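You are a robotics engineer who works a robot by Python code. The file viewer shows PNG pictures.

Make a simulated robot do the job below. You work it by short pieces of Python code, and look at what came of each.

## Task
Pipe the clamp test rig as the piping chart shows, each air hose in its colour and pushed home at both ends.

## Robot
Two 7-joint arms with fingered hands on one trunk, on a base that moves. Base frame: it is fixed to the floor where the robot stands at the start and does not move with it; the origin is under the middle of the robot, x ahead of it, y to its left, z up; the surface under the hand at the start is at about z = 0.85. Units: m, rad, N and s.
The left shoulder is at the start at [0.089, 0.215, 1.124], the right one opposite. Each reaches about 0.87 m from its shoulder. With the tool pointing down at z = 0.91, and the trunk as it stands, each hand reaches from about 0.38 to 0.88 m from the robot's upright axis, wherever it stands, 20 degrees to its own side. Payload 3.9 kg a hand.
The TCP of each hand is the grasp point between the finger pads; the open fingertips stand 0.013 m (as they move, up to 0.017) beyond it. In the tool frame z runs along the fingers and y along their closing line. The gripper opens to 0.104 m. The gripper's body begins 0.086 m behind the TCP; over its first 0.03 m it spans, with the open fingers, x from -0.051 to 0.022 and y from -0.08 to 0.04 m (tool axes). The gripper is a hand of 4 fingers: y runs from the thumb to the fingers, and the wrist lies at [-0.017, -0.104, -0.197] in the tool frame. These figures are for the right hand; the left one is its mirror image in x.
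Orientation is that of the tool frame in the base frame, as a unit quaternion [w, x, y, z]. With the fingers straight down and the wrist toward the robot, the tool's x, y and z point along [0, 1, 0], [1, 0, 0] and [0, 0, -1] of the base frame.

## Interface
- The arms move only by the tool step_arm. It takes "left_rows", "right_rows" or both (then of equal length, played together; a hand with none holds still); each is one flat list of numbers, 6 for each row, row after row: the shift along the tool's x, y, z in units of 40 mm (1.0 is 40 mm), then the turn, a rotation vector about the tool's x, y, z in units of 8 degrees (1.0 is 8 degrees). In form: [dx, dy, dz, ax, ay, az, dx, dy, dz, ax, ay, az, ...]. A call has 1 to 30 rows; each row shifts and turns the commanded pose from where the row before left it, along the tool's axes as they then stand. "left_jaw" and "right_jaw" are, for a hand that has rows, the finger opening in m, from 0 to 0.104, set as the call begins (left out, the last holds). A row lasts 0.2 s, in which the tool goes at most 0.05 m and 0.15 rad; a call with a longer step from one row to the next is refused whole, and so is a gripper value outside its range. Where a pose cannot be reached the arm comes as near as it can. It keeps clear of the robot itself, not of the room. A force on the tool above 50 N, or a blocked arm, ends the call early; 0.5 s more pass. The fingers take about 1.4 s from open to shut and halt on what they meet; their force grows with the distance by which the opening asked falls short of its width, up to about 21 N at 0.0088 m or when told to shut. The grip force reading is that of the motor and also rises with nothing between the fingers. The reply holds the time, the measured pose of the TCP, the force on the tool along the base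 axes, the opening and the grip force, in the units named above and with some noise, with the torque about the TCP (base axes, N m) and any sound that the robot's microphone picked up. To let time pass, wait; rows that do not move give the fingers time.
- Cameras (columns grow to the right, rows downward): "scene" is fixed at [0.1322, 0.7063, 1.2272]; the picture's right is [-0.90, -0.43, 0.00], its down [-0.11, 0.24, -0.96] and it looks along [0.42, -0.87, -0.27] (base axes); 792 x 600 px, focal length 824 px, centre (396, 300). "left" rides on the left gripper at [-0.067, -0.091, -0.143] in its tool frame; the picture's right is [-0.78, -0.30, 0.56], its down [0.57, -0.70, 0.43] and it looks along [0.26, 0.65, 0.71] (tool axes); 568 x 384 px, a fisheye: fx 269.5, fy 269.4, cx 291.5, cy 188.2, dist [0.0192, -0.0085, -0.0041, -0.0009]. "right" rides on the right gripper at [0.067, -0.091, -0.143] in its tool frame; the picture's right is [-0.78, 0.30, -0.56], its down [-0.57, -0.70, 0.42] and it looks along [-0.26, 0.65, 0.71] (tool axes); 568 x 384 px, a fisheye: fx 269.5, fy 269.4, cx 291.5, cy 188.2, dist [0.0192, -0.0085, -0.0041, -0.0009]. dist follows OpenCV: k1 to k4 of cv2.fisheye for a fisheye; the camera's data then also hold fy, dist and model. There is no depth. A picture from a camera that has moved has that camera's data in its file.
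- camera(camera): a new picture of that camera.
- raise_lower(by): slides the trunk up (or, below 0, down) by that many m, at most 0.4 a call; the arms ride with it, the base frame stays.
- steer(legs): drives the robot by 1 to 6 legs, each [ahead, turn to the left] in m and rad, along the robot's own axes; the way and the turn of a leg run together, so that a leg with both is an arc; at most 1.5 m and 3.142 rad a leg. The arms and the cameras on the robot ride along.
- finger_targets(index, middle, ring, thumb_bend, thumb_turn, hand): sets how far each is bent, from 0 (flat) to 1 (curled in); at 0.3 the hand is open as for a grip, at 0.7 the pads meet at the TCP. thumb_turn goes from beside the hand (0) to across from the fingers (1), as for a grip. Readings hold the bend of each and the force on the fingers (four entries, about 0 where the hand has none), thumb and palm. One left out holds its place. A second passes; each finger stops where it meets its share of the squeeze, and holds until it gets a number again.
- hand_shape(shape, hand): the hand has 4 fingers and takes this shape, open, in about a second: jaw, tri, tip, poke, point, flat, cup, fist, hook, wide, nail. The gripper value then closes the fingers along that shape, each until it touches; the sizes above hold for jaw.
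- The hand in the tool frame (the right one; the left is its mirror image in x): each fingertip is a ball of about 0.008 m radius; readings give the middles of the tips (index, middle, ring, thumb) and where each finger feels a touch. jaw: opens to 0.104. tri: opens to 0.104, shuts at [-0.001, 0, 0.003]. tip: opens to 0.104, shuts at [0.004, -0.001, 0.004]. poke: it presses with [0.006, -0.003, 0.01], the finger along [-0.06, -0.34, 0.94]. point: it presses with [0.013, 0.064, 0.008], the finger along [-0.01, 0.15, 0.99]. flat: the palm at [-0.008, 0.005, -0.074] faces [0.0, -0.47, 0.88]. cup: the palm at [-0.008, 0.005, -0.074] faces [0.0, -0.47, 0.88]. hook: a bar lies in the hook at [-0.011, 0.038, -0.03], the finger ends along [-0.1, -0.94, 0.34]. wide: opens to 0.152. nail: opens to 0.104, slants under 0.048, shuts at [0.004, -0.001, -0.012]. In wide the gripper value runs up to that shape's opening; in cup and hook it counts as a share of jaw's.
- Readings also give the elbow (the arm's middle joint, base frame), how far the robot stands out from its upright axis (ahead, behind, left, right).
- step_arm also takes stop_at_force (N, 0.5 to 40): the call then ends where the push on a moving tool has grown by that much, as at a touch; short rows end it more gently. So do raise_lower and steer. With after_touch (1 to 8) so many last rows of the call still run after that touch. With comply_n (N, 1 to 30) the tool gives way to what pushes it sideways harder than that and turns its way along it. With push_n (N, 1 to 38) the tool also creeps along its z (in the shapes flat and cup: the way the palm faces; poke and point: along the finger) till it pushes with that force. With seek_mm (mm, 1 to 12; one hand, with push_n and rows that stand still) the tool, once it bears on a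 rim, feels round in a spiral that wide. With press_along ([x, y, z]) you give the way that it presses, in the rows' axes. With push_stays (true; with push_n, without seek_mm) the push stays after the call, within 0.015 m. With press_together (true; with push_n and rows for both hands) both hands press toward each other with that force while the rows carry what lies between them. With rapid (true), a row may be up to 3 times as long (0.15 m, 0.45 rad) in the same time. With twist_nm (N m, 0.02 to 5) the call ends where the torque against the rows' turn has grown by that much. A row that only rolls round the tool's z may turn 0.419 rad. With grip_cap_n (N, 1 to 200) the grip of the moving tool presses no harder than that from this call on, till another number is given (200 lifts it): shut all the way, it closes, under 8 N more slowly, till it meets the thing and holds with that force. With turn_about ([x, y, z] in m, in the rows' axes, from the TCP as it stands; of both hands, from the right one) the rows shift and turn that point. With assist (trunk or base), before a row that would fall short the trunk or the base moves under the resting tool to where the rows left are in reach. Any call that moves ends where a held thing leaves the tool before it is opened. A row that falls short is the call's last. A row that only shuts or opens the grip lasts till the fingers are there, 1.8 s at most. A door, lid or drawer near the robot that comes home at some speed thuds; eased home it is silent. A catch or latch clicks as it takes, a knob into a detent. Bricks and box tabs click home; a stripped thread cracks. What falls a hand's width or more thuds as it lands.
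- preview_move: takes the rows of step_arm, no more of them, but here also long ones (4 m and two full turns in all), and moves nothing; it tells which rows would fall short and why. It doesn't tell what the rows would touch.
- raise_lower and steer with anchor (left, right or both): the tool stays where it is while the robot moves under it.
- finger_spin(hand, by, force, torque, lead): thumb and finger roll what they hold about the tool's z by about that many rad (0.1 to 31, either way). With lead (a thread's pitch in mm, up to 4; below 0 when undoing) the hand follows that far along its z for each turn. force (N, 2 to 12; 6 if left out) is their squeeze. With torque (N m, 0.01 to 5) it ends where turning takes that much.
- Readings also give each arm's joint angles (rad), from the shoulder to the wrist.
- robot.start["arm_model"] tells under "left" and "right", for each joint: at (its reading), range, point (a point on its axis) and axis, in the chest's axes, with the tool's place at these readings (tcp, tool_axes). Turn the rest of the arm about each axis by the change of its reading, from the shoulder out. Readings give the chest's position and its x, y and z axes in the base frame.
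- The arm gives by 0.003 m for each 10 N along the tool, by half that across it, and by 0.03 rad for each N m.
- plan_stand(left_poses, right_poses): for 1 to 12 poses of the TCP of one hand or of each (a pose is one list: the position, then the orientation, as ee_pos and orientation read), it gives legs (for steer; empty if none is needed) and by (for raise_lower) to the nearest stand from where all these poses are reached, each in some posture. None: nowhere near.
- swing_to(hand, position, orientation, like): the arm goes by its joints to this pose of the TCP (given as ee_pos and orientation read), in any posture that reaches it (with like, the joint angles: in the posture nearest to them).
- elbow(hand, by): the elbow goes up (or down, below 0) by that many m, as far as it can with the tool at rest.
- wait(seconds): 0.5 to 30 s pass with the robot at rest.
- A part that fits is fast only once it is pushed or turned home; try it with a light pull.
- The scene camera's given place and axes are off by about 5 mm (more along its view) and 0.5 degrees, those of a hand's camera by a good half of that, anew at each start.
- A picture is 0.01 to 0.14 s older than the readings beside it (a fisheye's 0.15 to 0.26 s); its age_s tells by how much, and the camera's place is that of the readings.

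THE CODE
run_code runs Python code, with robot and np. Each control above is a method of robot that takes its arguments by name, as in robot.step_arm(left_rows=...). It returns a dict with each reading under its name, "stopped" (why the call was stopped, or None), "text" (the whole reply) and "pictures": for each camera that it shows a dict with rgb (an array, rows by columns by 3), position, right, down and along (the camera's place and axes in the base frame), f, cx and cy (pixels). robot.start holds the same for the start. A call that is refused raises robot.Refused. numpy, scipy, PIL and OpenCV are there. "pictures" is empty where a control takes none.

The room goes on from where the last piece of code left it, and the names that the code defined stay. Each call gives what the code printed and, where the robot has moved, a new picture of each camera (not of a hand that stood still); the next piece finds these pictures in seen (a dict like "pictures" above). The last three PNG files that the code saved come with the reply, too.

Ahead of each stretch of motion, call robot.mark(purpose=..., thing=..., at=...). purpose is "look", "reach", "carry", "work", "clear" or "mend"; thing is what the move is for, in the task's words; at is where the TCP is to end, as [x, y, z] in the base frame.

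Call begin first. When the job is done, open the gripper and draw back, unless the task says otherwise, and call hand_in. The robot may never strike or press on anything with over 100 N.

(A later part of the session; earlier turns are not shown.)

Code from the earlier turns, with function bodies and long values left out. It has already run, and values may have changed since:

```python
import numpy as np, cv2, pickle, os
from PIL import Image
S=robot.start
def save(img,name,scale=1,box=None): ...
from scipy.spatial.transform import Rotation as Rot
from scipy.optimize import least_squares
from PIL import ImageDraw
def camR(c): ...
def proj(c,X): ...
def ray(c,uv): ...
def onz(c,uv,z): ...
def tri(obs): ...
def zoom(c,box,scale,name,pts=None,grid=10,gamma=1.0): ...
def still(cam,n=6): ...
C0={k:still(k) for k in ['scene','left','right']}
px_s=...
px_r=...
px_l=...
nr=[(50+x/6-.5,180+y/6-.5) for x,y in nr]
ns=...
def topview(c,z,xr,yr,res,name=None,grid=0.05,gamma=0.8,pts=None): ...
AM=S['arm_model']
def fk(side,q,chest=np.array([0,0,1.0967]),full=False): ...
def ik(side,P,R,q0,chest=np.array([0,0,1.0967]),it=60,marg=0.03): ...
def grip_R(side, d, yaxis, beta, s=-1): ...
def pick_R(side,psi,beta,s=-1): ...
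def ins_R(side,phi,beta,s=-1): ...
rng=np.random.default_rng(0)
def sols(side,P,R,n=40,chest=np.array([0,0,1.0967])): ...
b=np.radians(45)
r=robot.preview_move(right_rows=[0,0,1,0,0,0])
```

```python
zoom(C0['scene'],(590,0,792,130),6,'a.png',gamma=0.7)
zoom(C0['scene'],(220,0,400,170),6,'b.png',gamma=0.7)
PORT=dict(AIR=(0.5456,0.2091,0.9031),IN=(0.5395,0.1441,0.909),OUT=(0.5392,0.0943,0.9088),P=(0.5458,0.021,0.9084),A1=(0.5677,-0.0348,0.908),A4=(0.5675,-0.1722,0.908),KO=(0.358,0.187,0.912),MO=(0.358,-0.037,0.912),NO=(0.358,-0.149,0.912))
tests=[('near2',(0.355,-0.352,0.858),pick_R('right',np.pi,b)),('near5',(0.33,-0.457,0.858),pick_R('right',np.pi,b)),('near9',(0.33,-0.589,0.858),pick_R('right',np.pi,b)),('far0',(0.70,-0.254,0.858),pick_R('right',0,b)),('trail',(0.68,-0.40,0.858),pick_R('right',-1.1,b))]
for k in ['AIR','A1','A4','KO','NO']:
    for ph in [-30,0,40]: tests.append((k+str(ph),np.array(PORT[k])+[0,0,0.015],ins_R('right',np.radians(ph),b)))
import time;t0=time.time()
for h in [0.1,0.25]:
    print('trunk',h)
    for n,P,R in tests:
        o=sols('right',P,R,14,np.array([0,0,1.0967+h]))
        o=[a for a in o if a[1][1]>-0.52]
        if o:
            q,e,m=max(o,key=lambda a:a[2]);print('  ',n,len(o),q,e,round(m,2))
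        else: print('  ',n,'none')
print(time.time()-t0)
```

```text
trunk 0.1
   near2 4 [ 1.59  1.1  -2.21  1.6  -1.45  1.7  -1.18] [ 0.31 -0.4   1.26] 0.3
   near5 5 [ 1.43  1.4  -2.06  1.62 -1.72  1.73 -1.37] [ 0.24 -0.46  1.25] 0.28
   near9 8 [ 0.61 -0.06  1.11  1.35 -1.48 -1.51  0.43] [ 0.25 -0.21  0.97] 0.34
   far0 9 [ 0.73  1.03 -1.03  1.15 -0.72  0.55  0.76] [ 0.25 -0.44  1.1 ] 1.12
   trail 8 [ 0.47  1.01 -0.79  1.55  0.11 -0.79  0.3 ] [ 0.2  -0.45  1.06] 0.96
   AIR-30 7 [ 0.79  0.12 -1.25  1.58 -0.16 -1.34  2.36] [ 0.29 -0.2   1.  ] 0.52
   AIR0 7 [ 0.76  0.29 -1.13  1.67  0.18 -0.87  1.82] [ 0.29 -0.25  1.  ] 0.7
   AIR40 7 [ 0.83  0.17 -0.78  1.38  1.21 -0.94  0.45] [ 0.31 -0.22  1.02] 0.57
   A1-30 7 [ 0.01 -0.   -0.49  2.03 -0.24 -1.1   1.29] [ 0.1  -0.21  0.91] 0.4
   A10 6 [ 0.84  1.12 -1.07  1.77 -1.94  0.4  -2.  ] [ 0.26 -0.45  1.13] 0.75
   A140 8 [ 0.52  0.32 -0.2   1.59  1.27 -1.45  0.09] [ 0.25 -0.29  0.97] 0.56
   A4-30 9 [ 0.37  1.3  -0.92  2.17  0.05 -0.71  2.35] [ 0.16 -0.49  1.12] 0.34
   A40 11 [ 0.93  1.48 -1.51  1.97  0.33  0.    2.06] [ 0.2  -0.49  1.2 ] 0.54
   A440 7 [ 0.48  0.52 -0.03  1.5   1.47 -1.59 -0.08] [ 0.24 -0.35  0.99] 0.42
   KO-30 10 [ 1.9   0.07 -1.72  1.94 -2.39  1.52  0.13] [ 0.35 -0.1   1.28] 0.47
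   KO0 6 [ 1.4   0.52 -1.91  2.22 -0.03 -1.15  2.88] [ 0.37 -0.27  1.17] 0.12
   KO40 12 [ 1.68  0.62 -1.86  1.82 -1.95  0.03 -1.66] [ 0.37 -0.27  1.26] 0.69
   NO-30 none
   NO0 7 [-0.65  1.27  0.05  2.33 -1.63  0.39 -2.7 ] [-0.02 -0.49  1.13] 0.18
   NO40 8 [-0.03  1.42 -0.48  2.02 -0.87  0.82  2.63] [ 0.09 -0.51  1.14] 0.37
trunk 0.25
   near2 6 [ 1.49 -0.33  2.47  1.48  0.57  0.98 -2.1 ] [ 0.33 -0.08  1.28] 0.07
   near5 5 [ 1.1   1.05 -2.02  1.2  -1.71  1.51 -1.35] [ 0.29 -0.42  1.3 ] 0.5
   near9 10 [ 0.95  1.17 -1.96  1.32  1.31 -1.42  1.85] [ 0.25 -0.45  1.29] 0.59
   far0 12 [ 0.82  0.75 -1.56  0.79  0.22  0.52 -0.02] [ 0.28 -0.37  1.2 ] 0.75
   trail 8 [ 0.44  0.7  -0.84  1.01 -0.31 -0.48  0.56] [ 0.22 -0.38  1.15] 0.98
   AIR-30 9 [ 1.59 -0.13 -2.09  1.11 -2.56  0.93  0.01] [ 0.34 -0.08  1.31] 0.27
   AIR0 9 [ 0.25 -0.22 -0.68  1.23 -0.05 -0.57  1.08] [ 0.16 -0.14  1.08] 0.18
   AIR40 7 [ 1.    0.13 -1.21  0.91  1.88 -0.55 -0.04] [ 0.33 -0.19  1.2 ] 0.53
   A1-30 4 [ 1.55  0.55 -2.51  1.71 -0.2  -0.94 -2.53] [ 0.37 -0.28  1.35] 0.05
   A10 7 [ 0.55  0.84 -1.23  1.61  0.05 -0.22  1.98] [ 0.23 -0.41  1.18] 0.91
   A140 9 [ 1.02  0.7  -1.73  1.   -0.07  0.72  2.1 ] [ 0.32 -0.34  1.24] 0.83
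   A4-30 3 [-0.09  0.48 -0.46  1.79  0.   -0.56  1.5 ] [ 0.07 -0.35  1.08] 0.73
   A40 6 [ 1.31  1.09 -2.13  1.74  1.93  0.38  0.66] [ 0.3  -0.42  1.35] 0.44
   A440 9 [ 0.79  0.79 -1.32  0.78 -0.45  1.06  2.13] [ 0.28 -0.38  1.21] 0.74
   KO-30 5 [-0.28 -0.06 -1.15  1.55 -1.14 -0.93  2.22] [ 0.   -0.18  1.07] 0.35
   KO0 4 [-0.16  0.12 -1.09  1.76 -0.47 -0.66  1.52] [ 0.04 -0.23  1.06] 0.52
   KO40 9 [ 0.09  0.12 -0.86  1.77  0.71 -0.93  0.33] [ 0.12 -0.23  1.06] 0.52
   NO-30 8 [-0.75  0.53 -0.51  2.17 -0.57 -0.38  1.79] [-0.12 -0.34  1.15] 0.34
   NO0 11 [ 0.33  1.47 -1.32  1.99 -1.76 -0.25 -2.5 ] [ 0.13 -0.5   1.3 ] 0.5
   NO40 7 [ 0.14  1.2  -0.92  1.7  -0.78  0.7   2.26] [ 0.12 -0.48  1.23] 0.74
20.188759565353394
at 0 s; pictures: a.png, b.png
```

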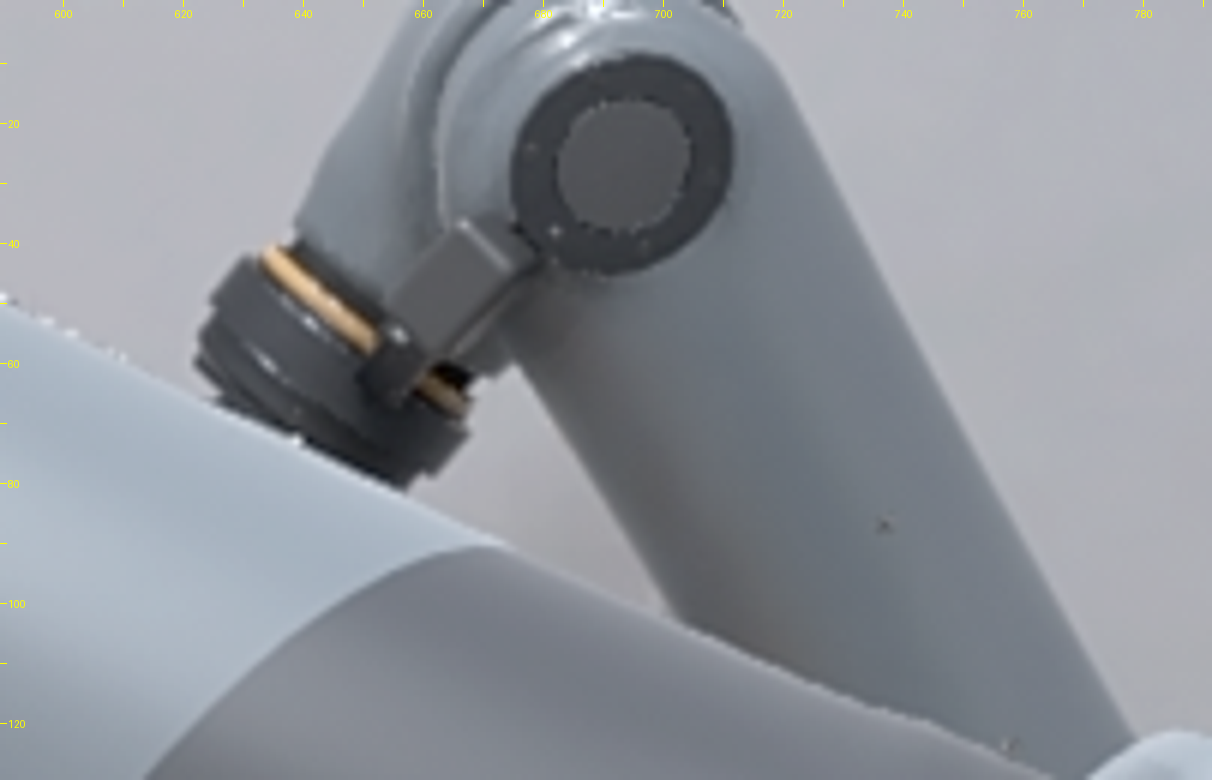

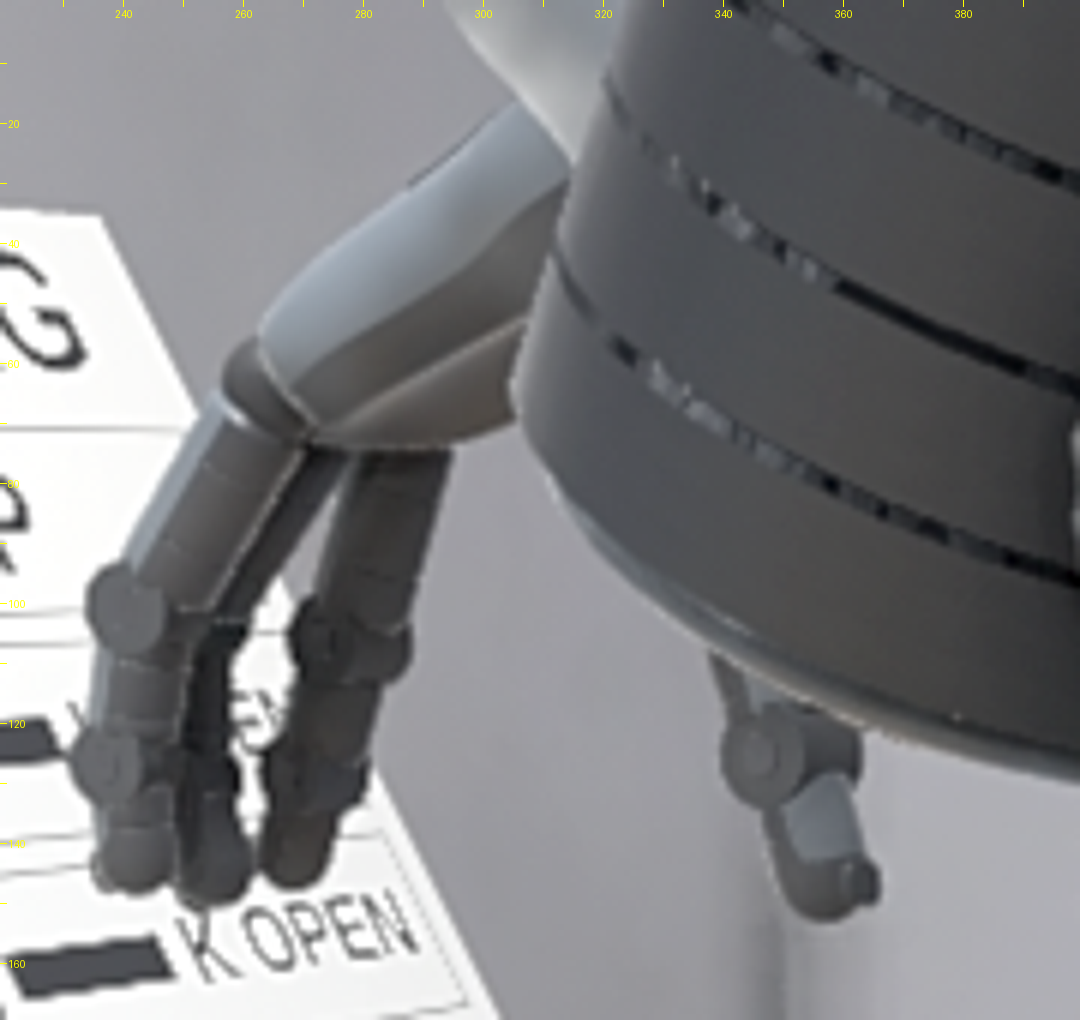

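```python
from scipy.spatial.transform import Slerp
np.set_printoptions(precision=4)
ST={'r':S}
def upd(r):
    ST['r']=r;return r
def q2R(q): return Rot.from_quat([q[1],q[2],q[3],q[0]]).as_matrix()
def R2q(R):
    q=Rot.from_matrix(R).as_quat();return [q[3],q[0],q[1],q[2]]
def pose(side,r=None):
    r=r or ST['r'];return np.array(r[side+'_ee_pos'],float),q2R(r[side+'_orientation'])
def dense(wps,rad=0.04):
    # wps: list of (P,R); corners rounded by smoothing
    P=[];Q=[]
    for (p0,R0),(p1,R1) in zip(wps[:-1],wps[1:]):
        rv=Rot.from_matrix(R0.T@R1).as_rotvec();L=max(np.linalg.norm(np.array(p1)-p0),np.linalg.norm(rv)*0.33)
        n=max(1,int(np.ceil(L/0.002)))
        for t in np.arange(n)/n:
            P.append(np.array(p0)*(1-t)+np.array(p1)*t);Q.append((Rot.from_matrix(R0)*Rot.from_rotvec(rv*t)).as_quat())
    P.append(np.array(wps[-1][0],float));Q.append(Rot.from_matrix(wps[-1][1]).as_quat())
    P=np.array(P);Q=np.array(Q)
    for i in range(1,len(Q)):
        if Q[i]@Q[i-1]<0:Q[i]*=-1
    w=int(rad/0.002);P2=P.copy();Q2=Q.copy()
    for i in range(len(P)):
        k=min(w,i,len(P)-1-i);P2[i]=P[i-k:i+k+1].mean(0);Q2[i]=Q[i-k:i+k+1].mean(0)
    return P2,Rot.from_quat(Q2)
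def sample(wps,step=0.04,rad=0.03,n=None):
    P,Q=dense(wps,rad)
    ds=np.maximum(np.linalg.norm(np.diff(P,axis=0),axis=1),(Q[:-1].inv()*Q[1:]).magnitude()*0.33)+1e-9
    s=np.r_[0,np.cumsum(ds)];L=s[-1]
    if n is None: n=int(np.ceil(L/step))+(2 if L>2*step else 1 if L>0.3*step else 0)
    n=max(n,1);w=np.ones(n)
    if n>=5: w[0]=w[-1]=0.35;w[1]=w[-2]=0.75
    elif n>=3: w[0]=w[-1]=0.6
    ss=np.clip(np.cumsum(w)/w.sum()*L,0,L)
    sl=Slerp(s,Q)
    return [(np.array([np.interp(t,s,P[:,j]) for j in range(3)]),sl(t).as_matrix()) for t in ss]
def torows(p,R,path):
    rows=[]
    for p1,R1 in path:
        rows+=list(R.T@(p1-p)/0.04)+list(Rot.from_matrix(R.T@R1).as_rotvec()/np.radians(8));p,R=p1,R1
    return [float(x) for x in rows]
def plan(side,wps,step=0.04,rad=0.03,n=None):
    p,R=pose(side);return torows(p,R,sample([(p,R)]+[(np.array(a,float),b_) for a,b_ in wps],step,rad,n))
def show(r,side):
    print('t',r['t'],'stop',r['stopped'],side,'pos',np.array(r[side+'_ee_pos']),'F',r[side+'_force'],'T',r[side+'_wrist_torque'],'open',r[side+'_opening'],'grip',r[side+'_grasp_force'])
    print('   q',r[side+'_joint angles'],'tips',r[side+'_fingertips'],'ff',r[side+'_finger forces'],'chest',r['chest position'])
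robot.mark(purpose='reach',thing='first red hose, far plug',at=[0.70,-0.254,0.858])
r=upd(robot.hand_shape(shape='tip',hand='right'));print(r['text'])
```

```text
t: 0.9
left_ee_pos: [0.6034, -0.0615, 1.1571]
left_orientation: [0.001, 0.707, 0.708, -0.001]
left_force: [-0.3, -0.2, -0.1]
left_wrist_torque: [0.0, -0.02, 0.0]
left_opening: 0.1036
left_grasp_force: 0.1
left_shape: jaw
left_bend: [0.3, 0.3, 0.3, 0.3, 0.98]
left_finger forces: [0.0, 0.1, 0.0, 0.0, 0.0, 0.0]
left_fingertips: [[-0.0132, 0.0592, 0.0027], [0.0102, 0.0605, 0.004], [0.0348, 0.06, 0.0002], [0.0004, -0.0598, 0.0011]]
left_joint angles: [1.923, 0.623, -1.131, 1.14, -1.81, 1.578, -2.225]
left_elbow: [0.3506, 0.2478, 1.2474]
right_ee_pos: [0.3883, -0.4658, 1.1073]
right_orientation: [0.0, 0.707, 0.707, 0.0]
right_force: [-0.3, -0.3, -0.8]
right_wrist_torque: [-0.01, 0.0, -0.01]
right_opening: 0.0979
right_grasp_force: 0.0
right_shape: tip
right_bend: [0.32, 0.9, 0.93, 0.3, 0.98]
right_finger forces: [0.1, 0.0, 0.0, 0.0, 0.0, 0.0]
right_fingertips: [[0.012, 0.0579, 0.0027], [-0.0111, -0.0029, -0.0409], [-0.0297, -0.0073, -0.0509], [0.0007, -0.0595, 0.0015]]
right_joint angles: [-0.009, 1.192, 0.913, 2.197, 1.452, -1.922, 0.333]
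right_elbow: [0.0874, -0.5015, 1.0091]
trunk travel left (down, up): [-0.55, 0.39]
robot x, y, heading: [-0.003, -0.0004, 0.003]
stands out: [0.681, 0.235, 0.318, 0.569]
chest position: [-0.0006, 0.0008, 1.0967]
chest axes: [[1.0, 0.0, -0.0001], [0.0, 1.0, 0.0002], [0.0001, -0.0002, 1.0]]
at 1 s; pictures: scene, right
```

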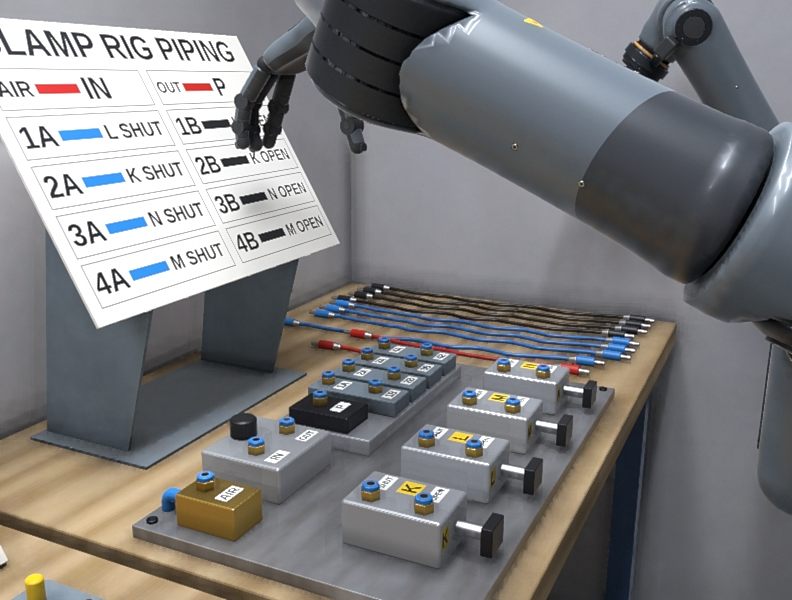

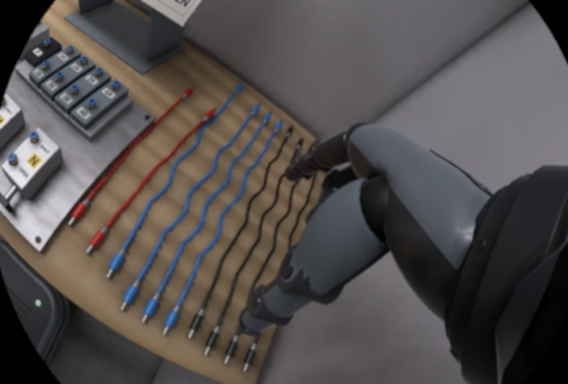

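```python
HS=np.array([[0.005,0.02,0.004,.008],[0.007,0.036,-0.012,.009],[0.01,0.047,-0.04,.01],[0.012,0.028,-0.085,.013],
 [-0.011,0.035,-0.037,.01],[-0.011,0.012,-0.03,.009],[-0.011,-0.003,-0.041,.008],[-0.011,0.028,-0.087,.013],
 [-0.032,0.028,-0.04,.01],[-0.031,0.006,-0.036,.009],[-0.03,-0.007,-0.051,.008],[-0.038,0.02,-0.085,.013],
 [0.002,-0.02,0.003,.008],[0.0,-0.035,-0.018,.01],[0.0,-0.045,-0.05,.015],[0.0,-0.05,-0.09,.024],
 [-0.03,-0.01,-0.105,.022],[0.0,-0.01,-0.105,.022],[-0.017,-0.045,-0.125,.035],[-0.017,-0.072,-0.155,.04],[-0.017,-0.104,-0.197,.047],
 [0.067,-0.091,-0.143,.012],[0.072,-0.104,-0.157,.016]])
def boxd(X,lo,hi): 
    q=np.maximum(np.array(lo)-X,X-np.array(hi));return np.linalg.norm(np.maximum(q,0),axis=1)+np.minimum(q.max(1),0)
cu=np.array([np.cos(np.radians(52)),0,np.sin(np.radians(52))]);cn=np.array([-cu[2],0,cu[0]])
def clear(side,P,R):
    H=HS.copy()
    if side=='left':H[:,0]*=-1
    X=P+H[:,:3]@R.T;r=H[:,3]
    L=X-np.array([0.654,0,1.013]);L=np.c_[L@cu,L[:,1],L@cn]
    D=dict(wall=X[:,1]+0.622,back=0.852-X[:,0],table=boxd(X,(0.272,-0.62,0.8),(0.86,1,0.849)),chart=boxd(L,(0,-0.215,-0.01),(0.3,0.21,0.0)),
      stand=boxd(X,(0.68,-0.14,0.85),(0.83,0.14,1.05)),plate=boxd(X,(0.295,-0.255,0.85),(0.6,0.25,0.86)),
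      valves=boxd(X,(0.485,-0.195,0.85),(0.59,0.235,0.897)),clamps=boxd(X,(0.30,-0.195,0.85),(0.425,0.2,0.90)))
    return {k:(round(float((v-r).min()),3),int((v-r).argmin())) for k,v in D.items()}
def check(side,wps,step=0.04,rad=0.03,n=None,pv=True):
    p,R=pose(side);path=sample([(p,R)]+[(np.array(a,float),b_) for a,b_ in wps],step,rad,n)
    cs=[clear(side,*a) for a in path]
    print('rows',len(path),{k:min((c[k][0],i,c[k][1]) for i,c in enumerate(cs)) for k in cs[0] if min(c[k][0] for c in cs)<0.05})
    rows=torows(p,R,path)
    if pv: print(robot.preview_move(**{side+'_rows':rows})['text'])
    return rows
GP={'right':np.array([0.004,0,0.004]),'left':np.array([-0.004,0,0.004])}
def at(side,g,R): return (np.array(g,float)-R@GP[side],R)
Rp=pick_R('right',np.radians(3),b)
g0=np.array([0.700,-0.2555,0.857])
rows=check('right',[at('right',(0.60,-0.33,0.96),Rp),at('right',g0+[-0.02,-0.015,0.035],Rp)])
print(at('right',g0+[-0.02,-0.015,0.035],Rp)[0]+Rp@np.array([0.0007,-0.0595,0.0015]))
```

```text
rows 20 {'table': (0.034, 19, 0), 'chart': (0.033, 19, 11)}
every row is in reach
right fingertips at the last pose, as now bent (base frame): [[0.671, -0.212, 0.887], [0.66, -0.274, 0.935], [0.666, -0.277, 0.955], [0.684, -0.329, 0.897]]
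[ 0.6837 -0.3299  0.8961]
at 1 s; pictures: scene
```

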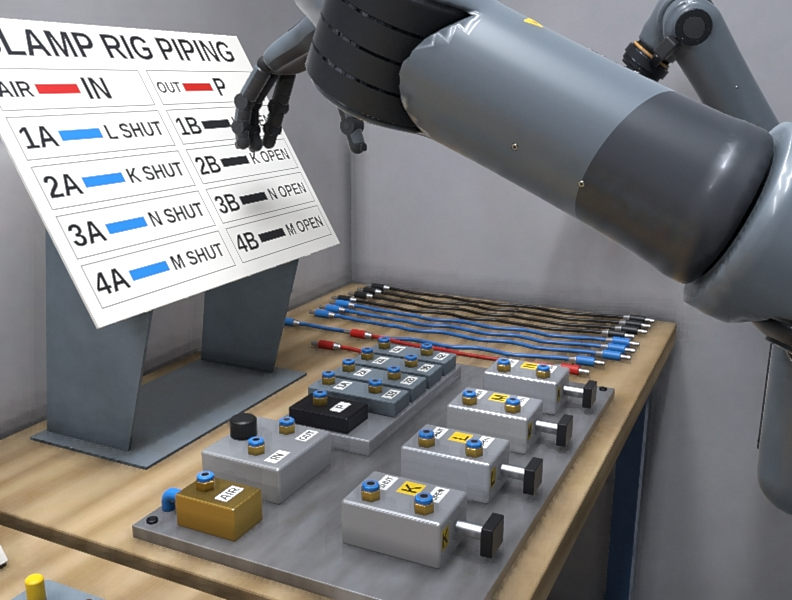

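```python
r=upd(robot.step_arm(right_rows=rows,right_jaw=0.028));show(r,'right')
tp,tR=at('right',g0+[-0.02,-0.015,0.035],Rp);p,R=pose('right')
print(p-tp,np.degrees(Rot.from_matrix(R@tR.T).as_rotvec()),r['right_elbow'])
C1={k:still(k,4) for k in ['scene','left','right']}
tips=p+np.array(r['right_fingertips'])@R.T
zoom(C1['right'],(150,120,400,340),5,'a.png',proj(C1['right'],np.r_[tips,[g0]]),gamma=0.8)
zoom(C1['scene'],(270,220,520,380),5,'b.png',proj(C1['scene'],np.r_[tips,[g0]]),gamma=0.8)
zoom(C1['left'],(400,100,568,300),5,'c.png',proj(C1['left'],np.r_[tips,[g0]]),gamma=0.8)
```

```text
t 5.4 stop None right pos [ 0.6811 -0.2692  0.8979] F [-0.5, 0.4, -0.1] T [0.01, 0.0, 0.0] open 0.0268 grip 0.1
   q [0.496, 0.866, -0.162, 1.693, 1.442, -1.114, -1.532] tips [[0.0096, 0.0214, 0.0046], [-0.0109, -0.0039, -0.0461], [-0.0304, -0.007, -0.0529], [0.0004, -0.0228, 0.0032]] ff [0.0, 0.0, 0.1, 0.0, 0.0, 0.1] chest [-0.0011, 0.0002, 1.0979]
[0.0011 0.0013 0.0002] [ 0.3008  0.1915 -0.1437] [0.2219, -0.4284, 0.9479]
at 5 s; pictures: scene, right, a.png, b.png, c.png
```

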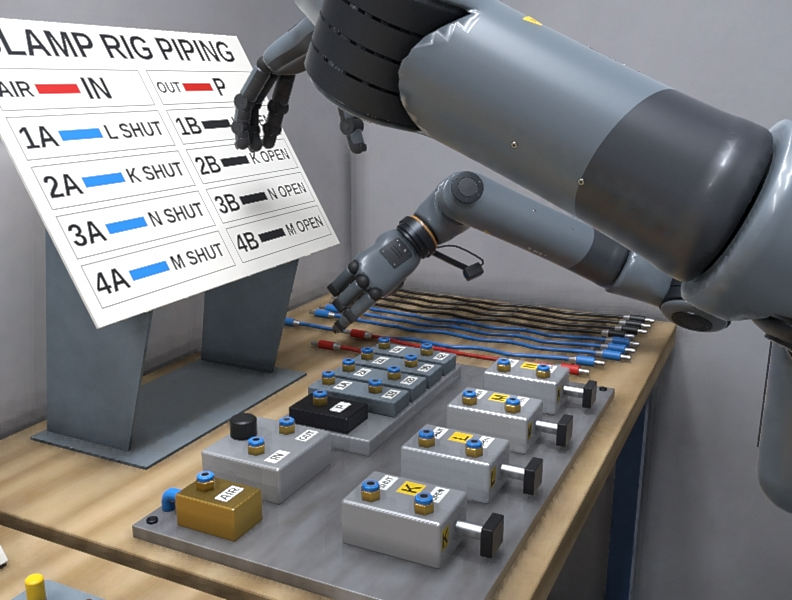

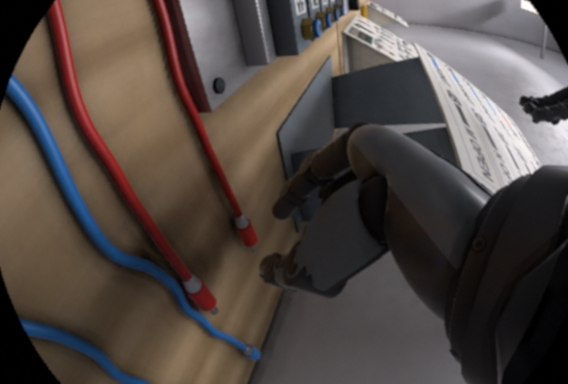

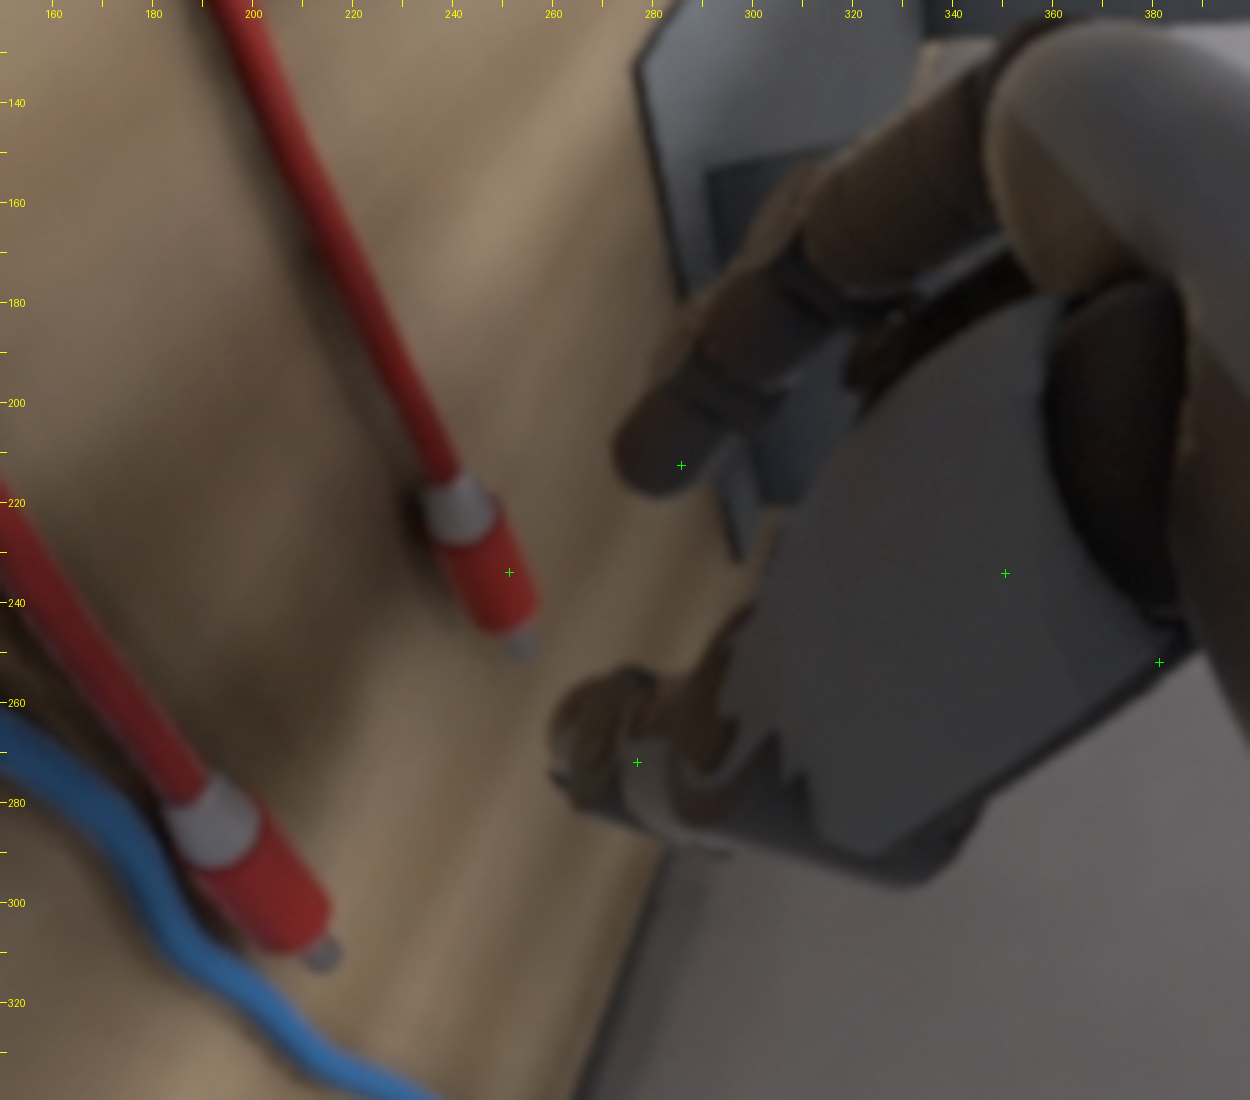

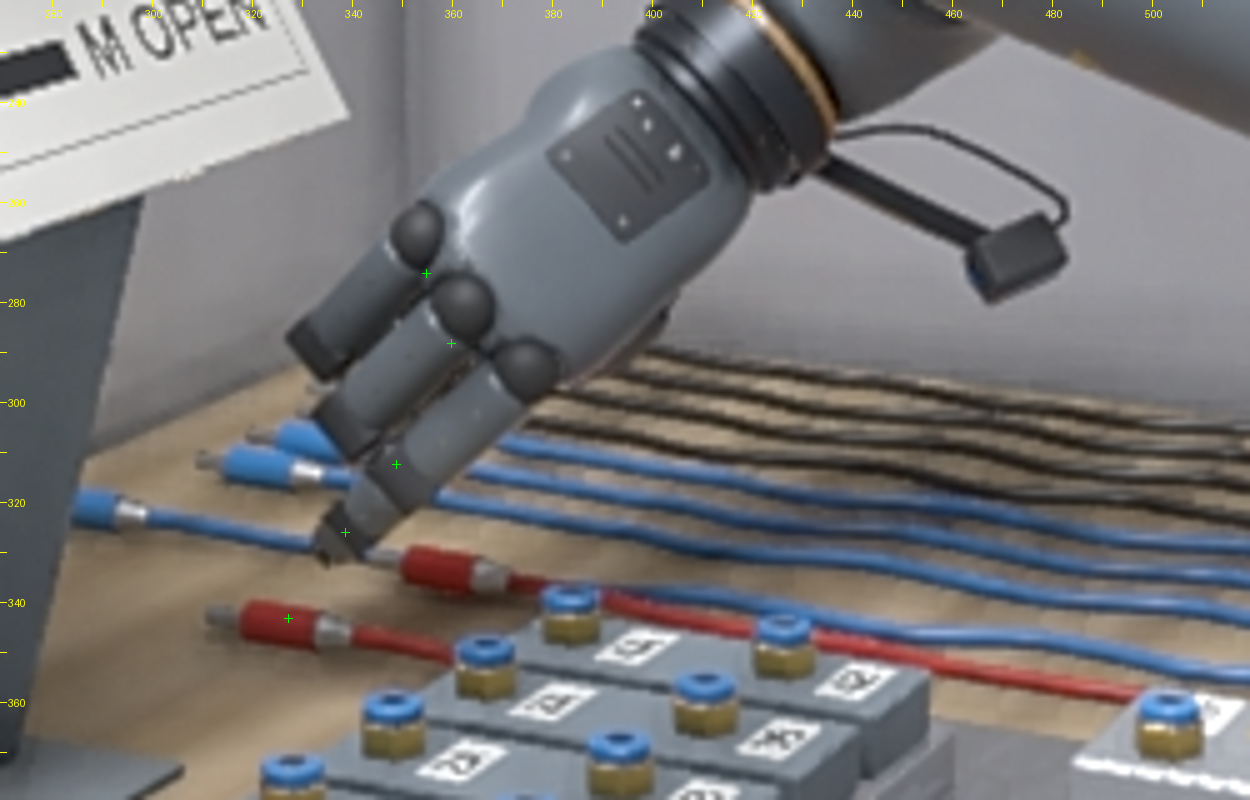

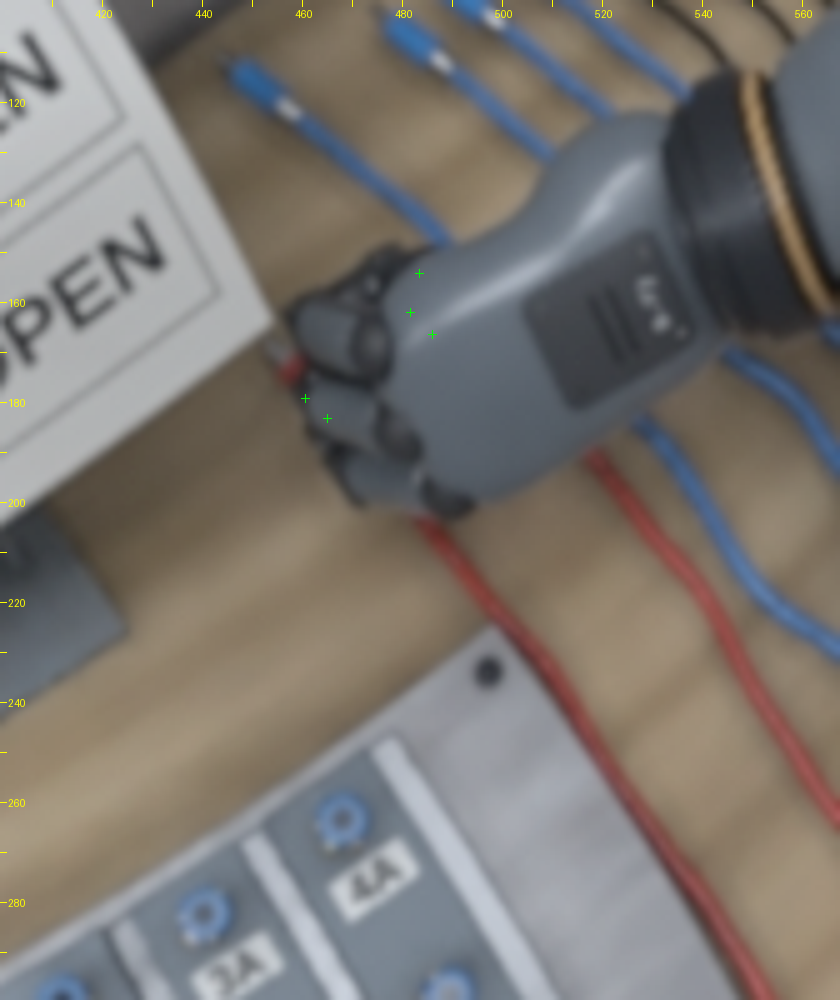

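```python
R0s=S
pl,Rl=pose('left',S);tl=pl+np.array(S['left_fingertips'])@Rl.T
pr,Rr=pose('right',S);tr_=pr+np.array(S['right_fingertips'])@Rr.T
zoom(C1['right'],(190,0,370,150),8,'a.png',gamma=0.7)
im1=zoom(C0['scene'],(225,115,375,165),8,None,proj(C0['scene'],tl),gamma=0.7)
im2=zoom(C0['left'],(260,140,360,350),5,None,proj(C0['left'],tl),gamma=0.5)
im3=zoom(C0['right'],(225,140,345,350),5,None,proj(C0['right'],tr_),gamma=0.5)
im1.save('b.png')
W=Image.new('RGB',(1100,1050));W.paste(im2,(0,0));W.paste(im3,(500,0));W.save('c.png')
print(proj(C0['scene'],tl),proj(C0['left'],tl),proj(C0['right'],tr_))
```

```text
[[268.5158 140.7031]
 [255.4721 143.4658]
 [242.3338 141.6467]
 [357.0182 144.0028]] [[286.4348 172.9047]
 [265.3001 189.1776]
 [241.3345 204.2288]
 [326.1692 324.3841]] [[299.9781 173.7792]
 [320.553  191.1873]
 [344.4835 205.694 ]
 [258.4121 323.8681]]
at 5 s; pictures: a.png, b.png, c.png
```

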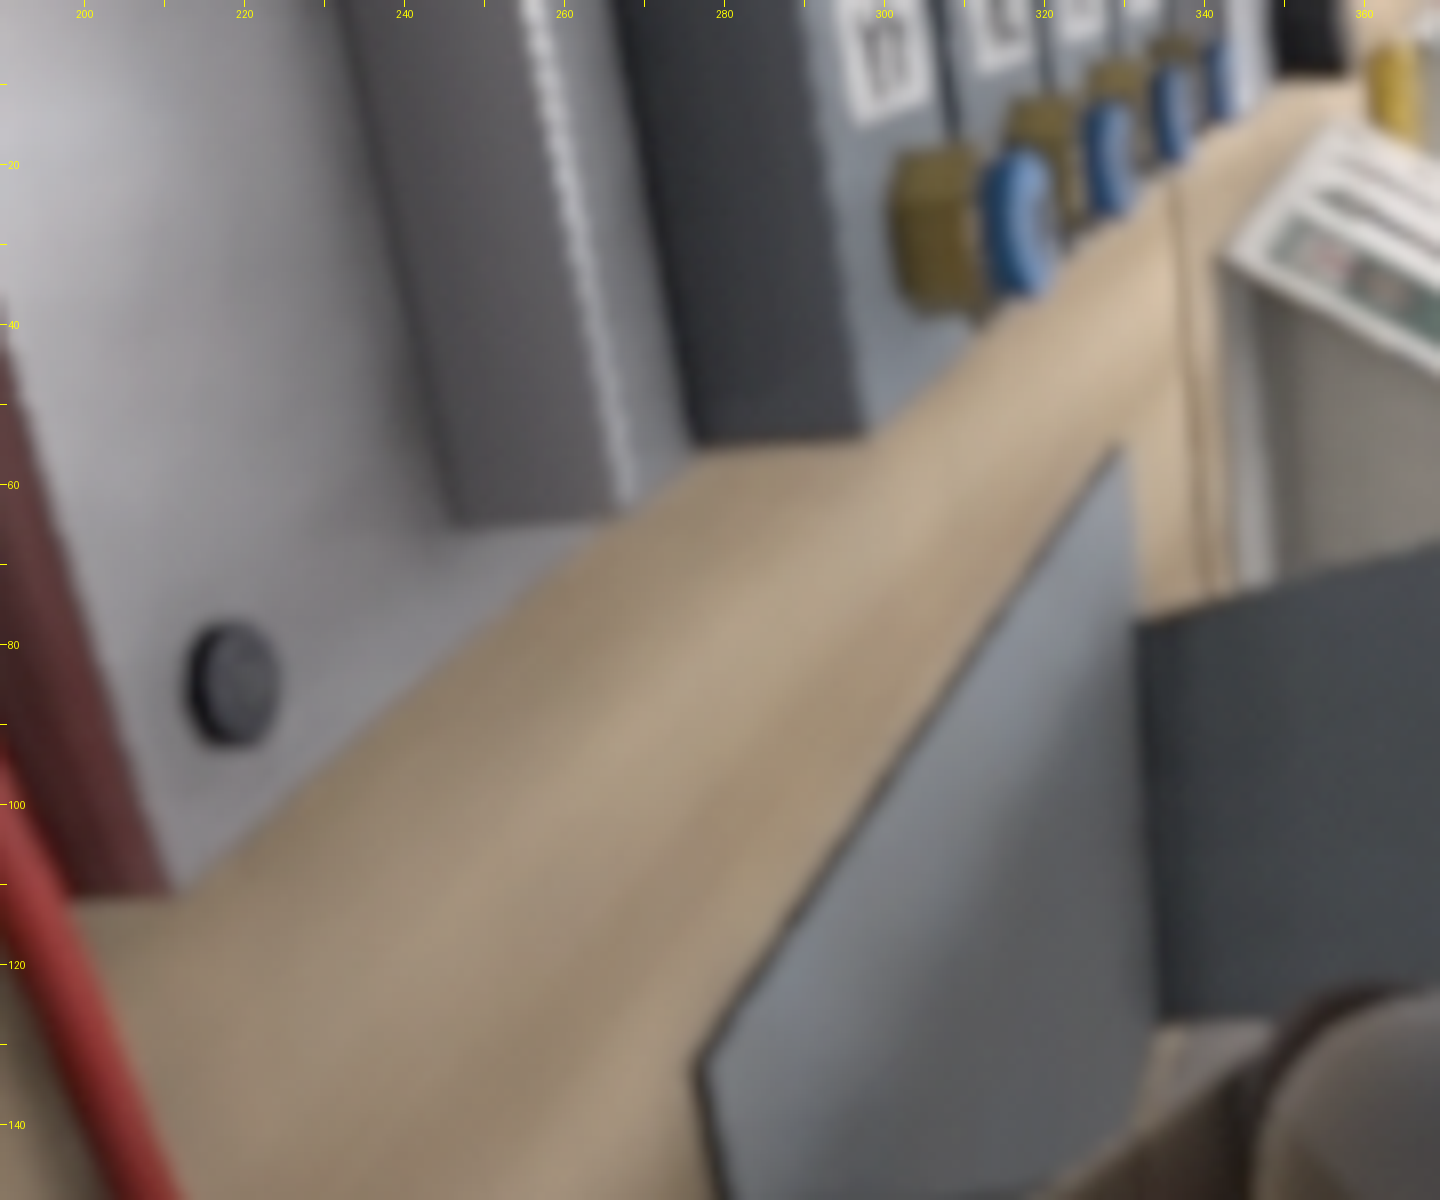

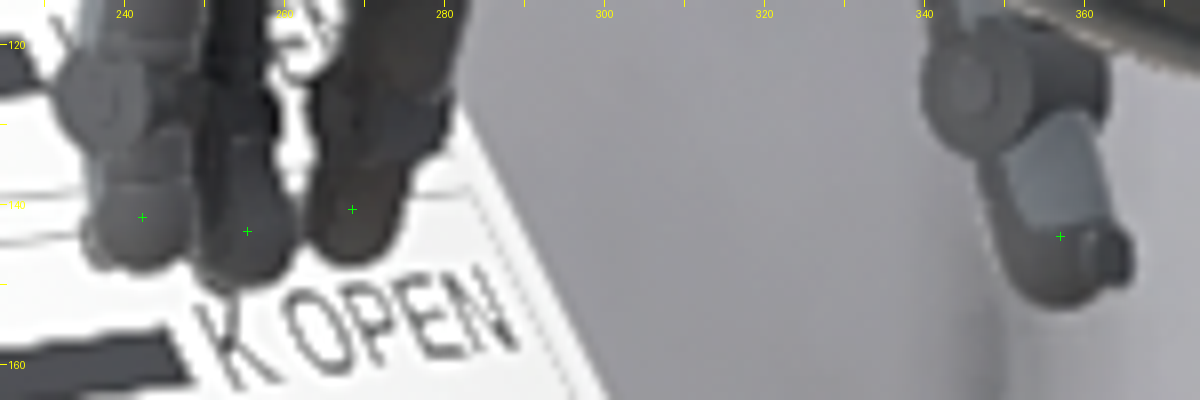

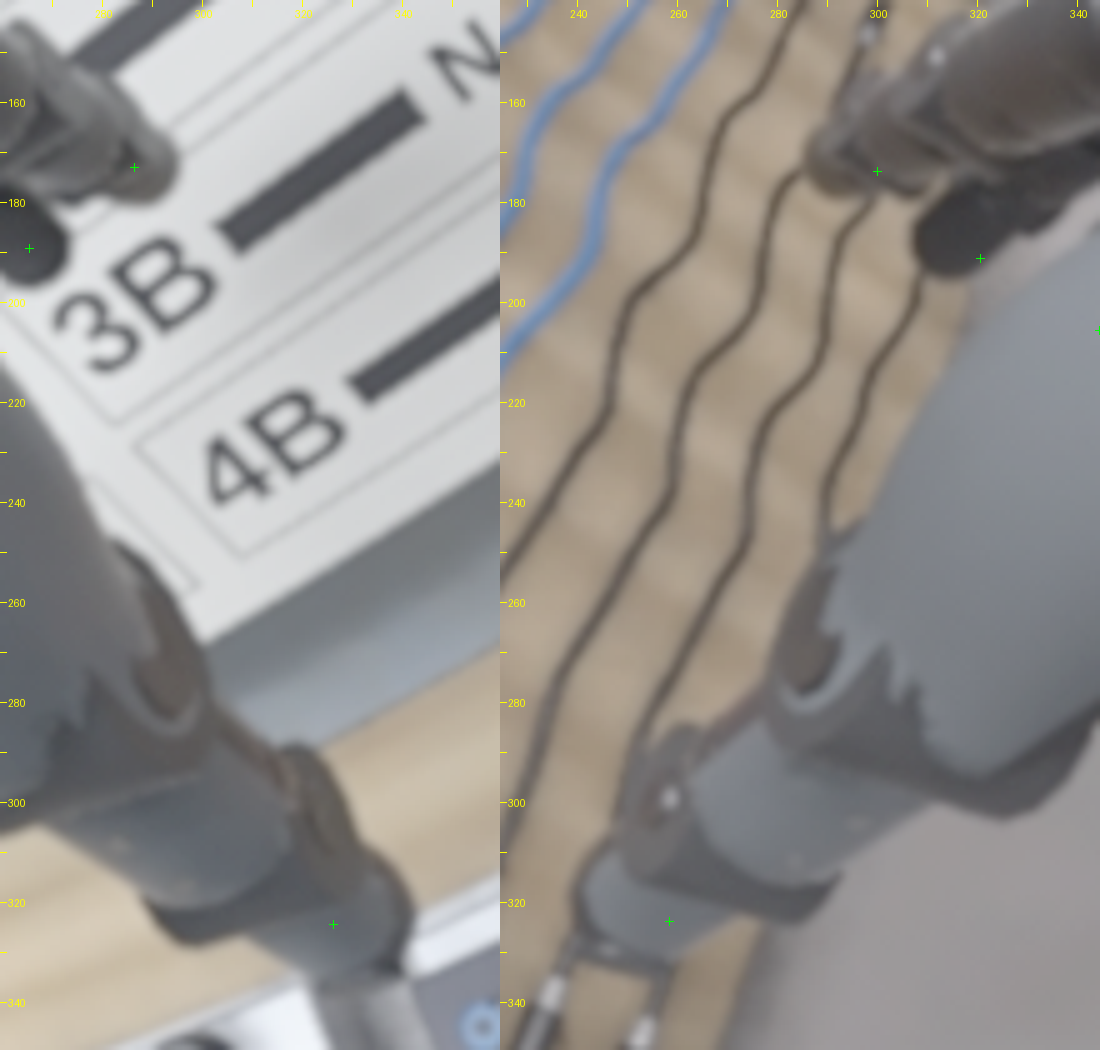

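```python
CAL={k:np.zeros(6) for k in ['scene','left','right']}
def corr(c,name,cal=None):
    e=(cal or CAL)[name];R=camR(c);c2=dict(c)
    c2['position']=np.array(c['position'])+R.T@e[:3];R2=Rot.from_rotvec(e[3:]).as_matrix()@R
    c2['right'],c2['down'],c2['along']=R2;return c2
OBS=[]  # (camname,cam,point name or fixed xyz,uv,sigma)
def lite(c): return {k:v for k,v in c.items() if k!='rgb'}
def ob(n,c,pt,uv,s): OBS.append((n,lite(c),pt,np.array(uv,float),s))
for k,v in px_s.items(): ob('scene',C0['scene'],k,v,0.3)
for k,v in px_r.items(): ob('right',C0['right'],k,v,0.4)
for k,v in px_l.items(): ob('left',C0['left'],k,v,0.4)
for k,v in dict(A4=(320,27),A3=(330.5,19),A2=(337.8,13.3),A1=(343.3,9)).items(): ob('right',C1['right'],k,v,0.7)
ob('right',C1['right'],'scrBR',(218.4,85),.5);ob('right',C0['right'],'scrBR',(146.8,116.8),.4);ob('left',C0['left'],'scrBR',(496.8,233.8),.4)
ob('right',C1['right'],'stR',(277,133),1);ob('right',C0['right'],'stR',(142,74),.8);ob('scene',C0['scene'],'stR',(306,373),.8);ob('left',C0['left'],'stR',(423.9,225.5),.8)
ob('right',C1['right'],'stL',(329.5,55),1);ob('scene',C0['scene'],'stL',(145.5,467.5),1)
ob('right',C0['right'],'scrFR',(37.8,239.3),.5);ob('scene',C0['scene'],'scrFR',(602.5,388),.6)
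for i,p_ in ns.items():
    ob('right',C0['right'],'tip%d'%i,nr[i],.7);ob('scene',C0['scene'],'tip%d'%i,(270+p_[0]/4-.5,270+p_[1]/4-.5),.7)
ob('right',C0['right'],tr_[0],(293.3,170.7),1);ob('right',C0['right'],tr_[1],(315.3,186.7),1);ob('right',C1['right'],tips[0],(281.6,209.4),1)
ob('left',C0['left'],tl[0],(287,172),1);ob('left',C0['left'],tl[1],(265.2,188.7),1)
for t_,v in zip(tl[:3],[(268,141),(255,144),(242,141.5)]): ob('scene',C0['scene'],t_,v,1)
ob('scene',C1['scene'],tips[0],(337.5,326.5),1)
# red far sleeves (middles)
ob('scene',C0['scene'],'r0',(325.3,344.3),.5);ob('right',C0['right'],'r0',(188.5,90.7),.6);ob('left',C0['left'],'r0',(460.3,175.8),.6);ob('right',C1['right'],'r0',(247.3,232.5),1.5)
ob('scene',C0['scene'],'r1',(356.5,333.2),.5);ob('right',C0['right'],'r1',(209.3,113.5),.6);ob('left',C0['left'],'r1',(494,160.3),.6);ob('right',C1['right'],'r1',(201.5,295.5),2)
GRID=['A1','A2','A3','A4','B1','B2','B3','B4','KS','LS','MS','NS','KO','LO','MO','NO']
def gridpts(g):
    yaw,xa,xb,ya,sv,zv,xs,xo,yc,sc,zc=g;D={}
    Rz=Rot.from_rotvec([0,0,yaw]).as_matrix();O=np.array([0.45,0,0])
    for i in range(4):
        D['A%d'%(i+1)]=O+Rz@(np.array([xa,ya-i*sv,zv])-O);D['B%d'%(i+1)]=O+Rz@(np.array([xb,ya-i*sv,zv])-O)
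        D['KLMN'[i]+'S']=O+Rz@(np.array([xs,yc-i*sc,zc])-O);D['KLMN'[i]+'O']=O+Rz@(np.array([xo,yc-i*sc,zc])-O)
    return D
PRI=[]  # (name, xyz, sigma3)
def BA(verbose=True):
    global CAL,PTS,GR
    free=sorted({o[2] for o in OBS if isinstance(o[2],str) and o[2] not in GRID})
    x0=[np.zeros(18),np.array([0,.568,.51,-.035,.046,.908,.404,.358,.187,.112,.912])]
    for k in free: x0.append(tri([(o[1],o[3]) for o in OBS if isinstance(o[2],str) and o[2]==k])[0])
    x0=np.concatenate(x0)
    cams={}
    for i,o in enumerate(OBS): cams.setdefault((o[0],tuple(np.round(o[1]['position'],5)),tuple(np.round(o[1]['along'],5))),[]).append(i)
    def un(x):
        cal={k:x[6*i:6*i+6] for i,k in enumerate(['scene','left','right'])};D=gridpts(x[18:29])
        for i,k in enumerate(free):D[k]=x[29+3*i:32+3*i]
        return cal,D
    def res(x):
        cal,D=un(x);out=np.zeros((len(OBS),2))
        for key,idx in cams.items():
            c=corr(OBS[idx[0]][1],key[0],cal)
            uv=proj(c,np.array([D[OBS[i][2]] if isinstance(OBS[i][2],str) else OBS[i][2] for i in idx]))
            for j,i in enumerate(idx): out[i]=(uv[j]-OBS[i][3])/OBS[i][4]
        pri=[cal['scene']/np.r_[.004,.004,.007,[.008]*3],cal['left']/np.r_[[.003]*3,[.005]*3],cal['right']/np.r_[[.003]*3,[.005]*3],[(D['IN'][2]-D['OUT'][2])/.0002,(D['IN'][0]-D['OUT'][0])/.0005]]
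        for n,X,s in PRI: pri.append((D[n]-X)/s)
        return np.r_[out.ravel(),np.concatenate(pri)]
    so=least_squares(res,x0,loss='soft_l1',f_scale=1.5,x_scale=0.001);CAL,PTS=un(so.x);GR=so.x[18:29]
    if verbose:
        print('cost',so.cost,len(OBS));print({k:np.round(v*1000,1) for k,v in CAL.items()});print('grid',GR)
        print({k:PTS[k] for k in free})
        rr=so.fun[:2*len(OBS)].reshape(-1,2)
        for o,e in zip(OBS,rr):
            if np.abs(e).max()>2: print('  big',o[0],o[2],e*o[4])
BA()
```

```text
cost 20.34415808773328 94
{'scene': array([ 1.7,  1. ,  1.3, -2.8,  0.4,  6. ]), 'left': array([ 0.3,  0.1,  0.7,  3.5,  1.5, -3.9]), 'right': array([ 4.1,  2. , -3.3,  2.5,  1.5, -9.2])}
grid [-0.0013  0.5672  0.5093 -0.0344  0.0459  0.9106  0.4035  0.3575  0.1796  0.1095  0.9149]
{'AIR': array([0.5437, 0.2094, 0.9046]), 'IN': array([0.5376, 0.1445, 0.9105]), 'OUT': array([0.5374, 0.0947, 0.9105]), 'P': array([0.5453, 0.0209, 0.911 ]), 'r0': array([ 0.7023, -0.2567,  0.857 ]), 'r1': array([ 0.687 , -0.3237,  0.8564]), 'scrBR': array([ 0.5829, -0.2418,  0.8637]), 'scrFR': array([ 0.3071, -0.2416,  0.8644]), 'stL': array([0.6712, 0.1441, 0.8522]), 'stR': array([ 0.6707, -0.1535,  0.8525]), 'tip1': array([ 0.3394, -0.3109,  0.8582]), 'tip2': array([ 0.329 , -0.3535,  0.8582]), 'tip3': array([ 0.3018, -0.3923,  0.8585]), 'tip4': array([ 0.3019, -0.4254,  0.8582]), 'tip5': array([ 0.3016, -0.4578,  0.8586]), 'tip6': array([ 0.3148, -0.492 ,  0.8586]), 'tip7': array([ 0.3015, -0.5235,  0.8586]), 'tip8': array([ 0.3015, -0.5563,  0.8586]), 'tip9': array([ 0.3013, -0.5889,  0.858 ])}
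at 5 s; pictures: none, as the robot has not moved
```

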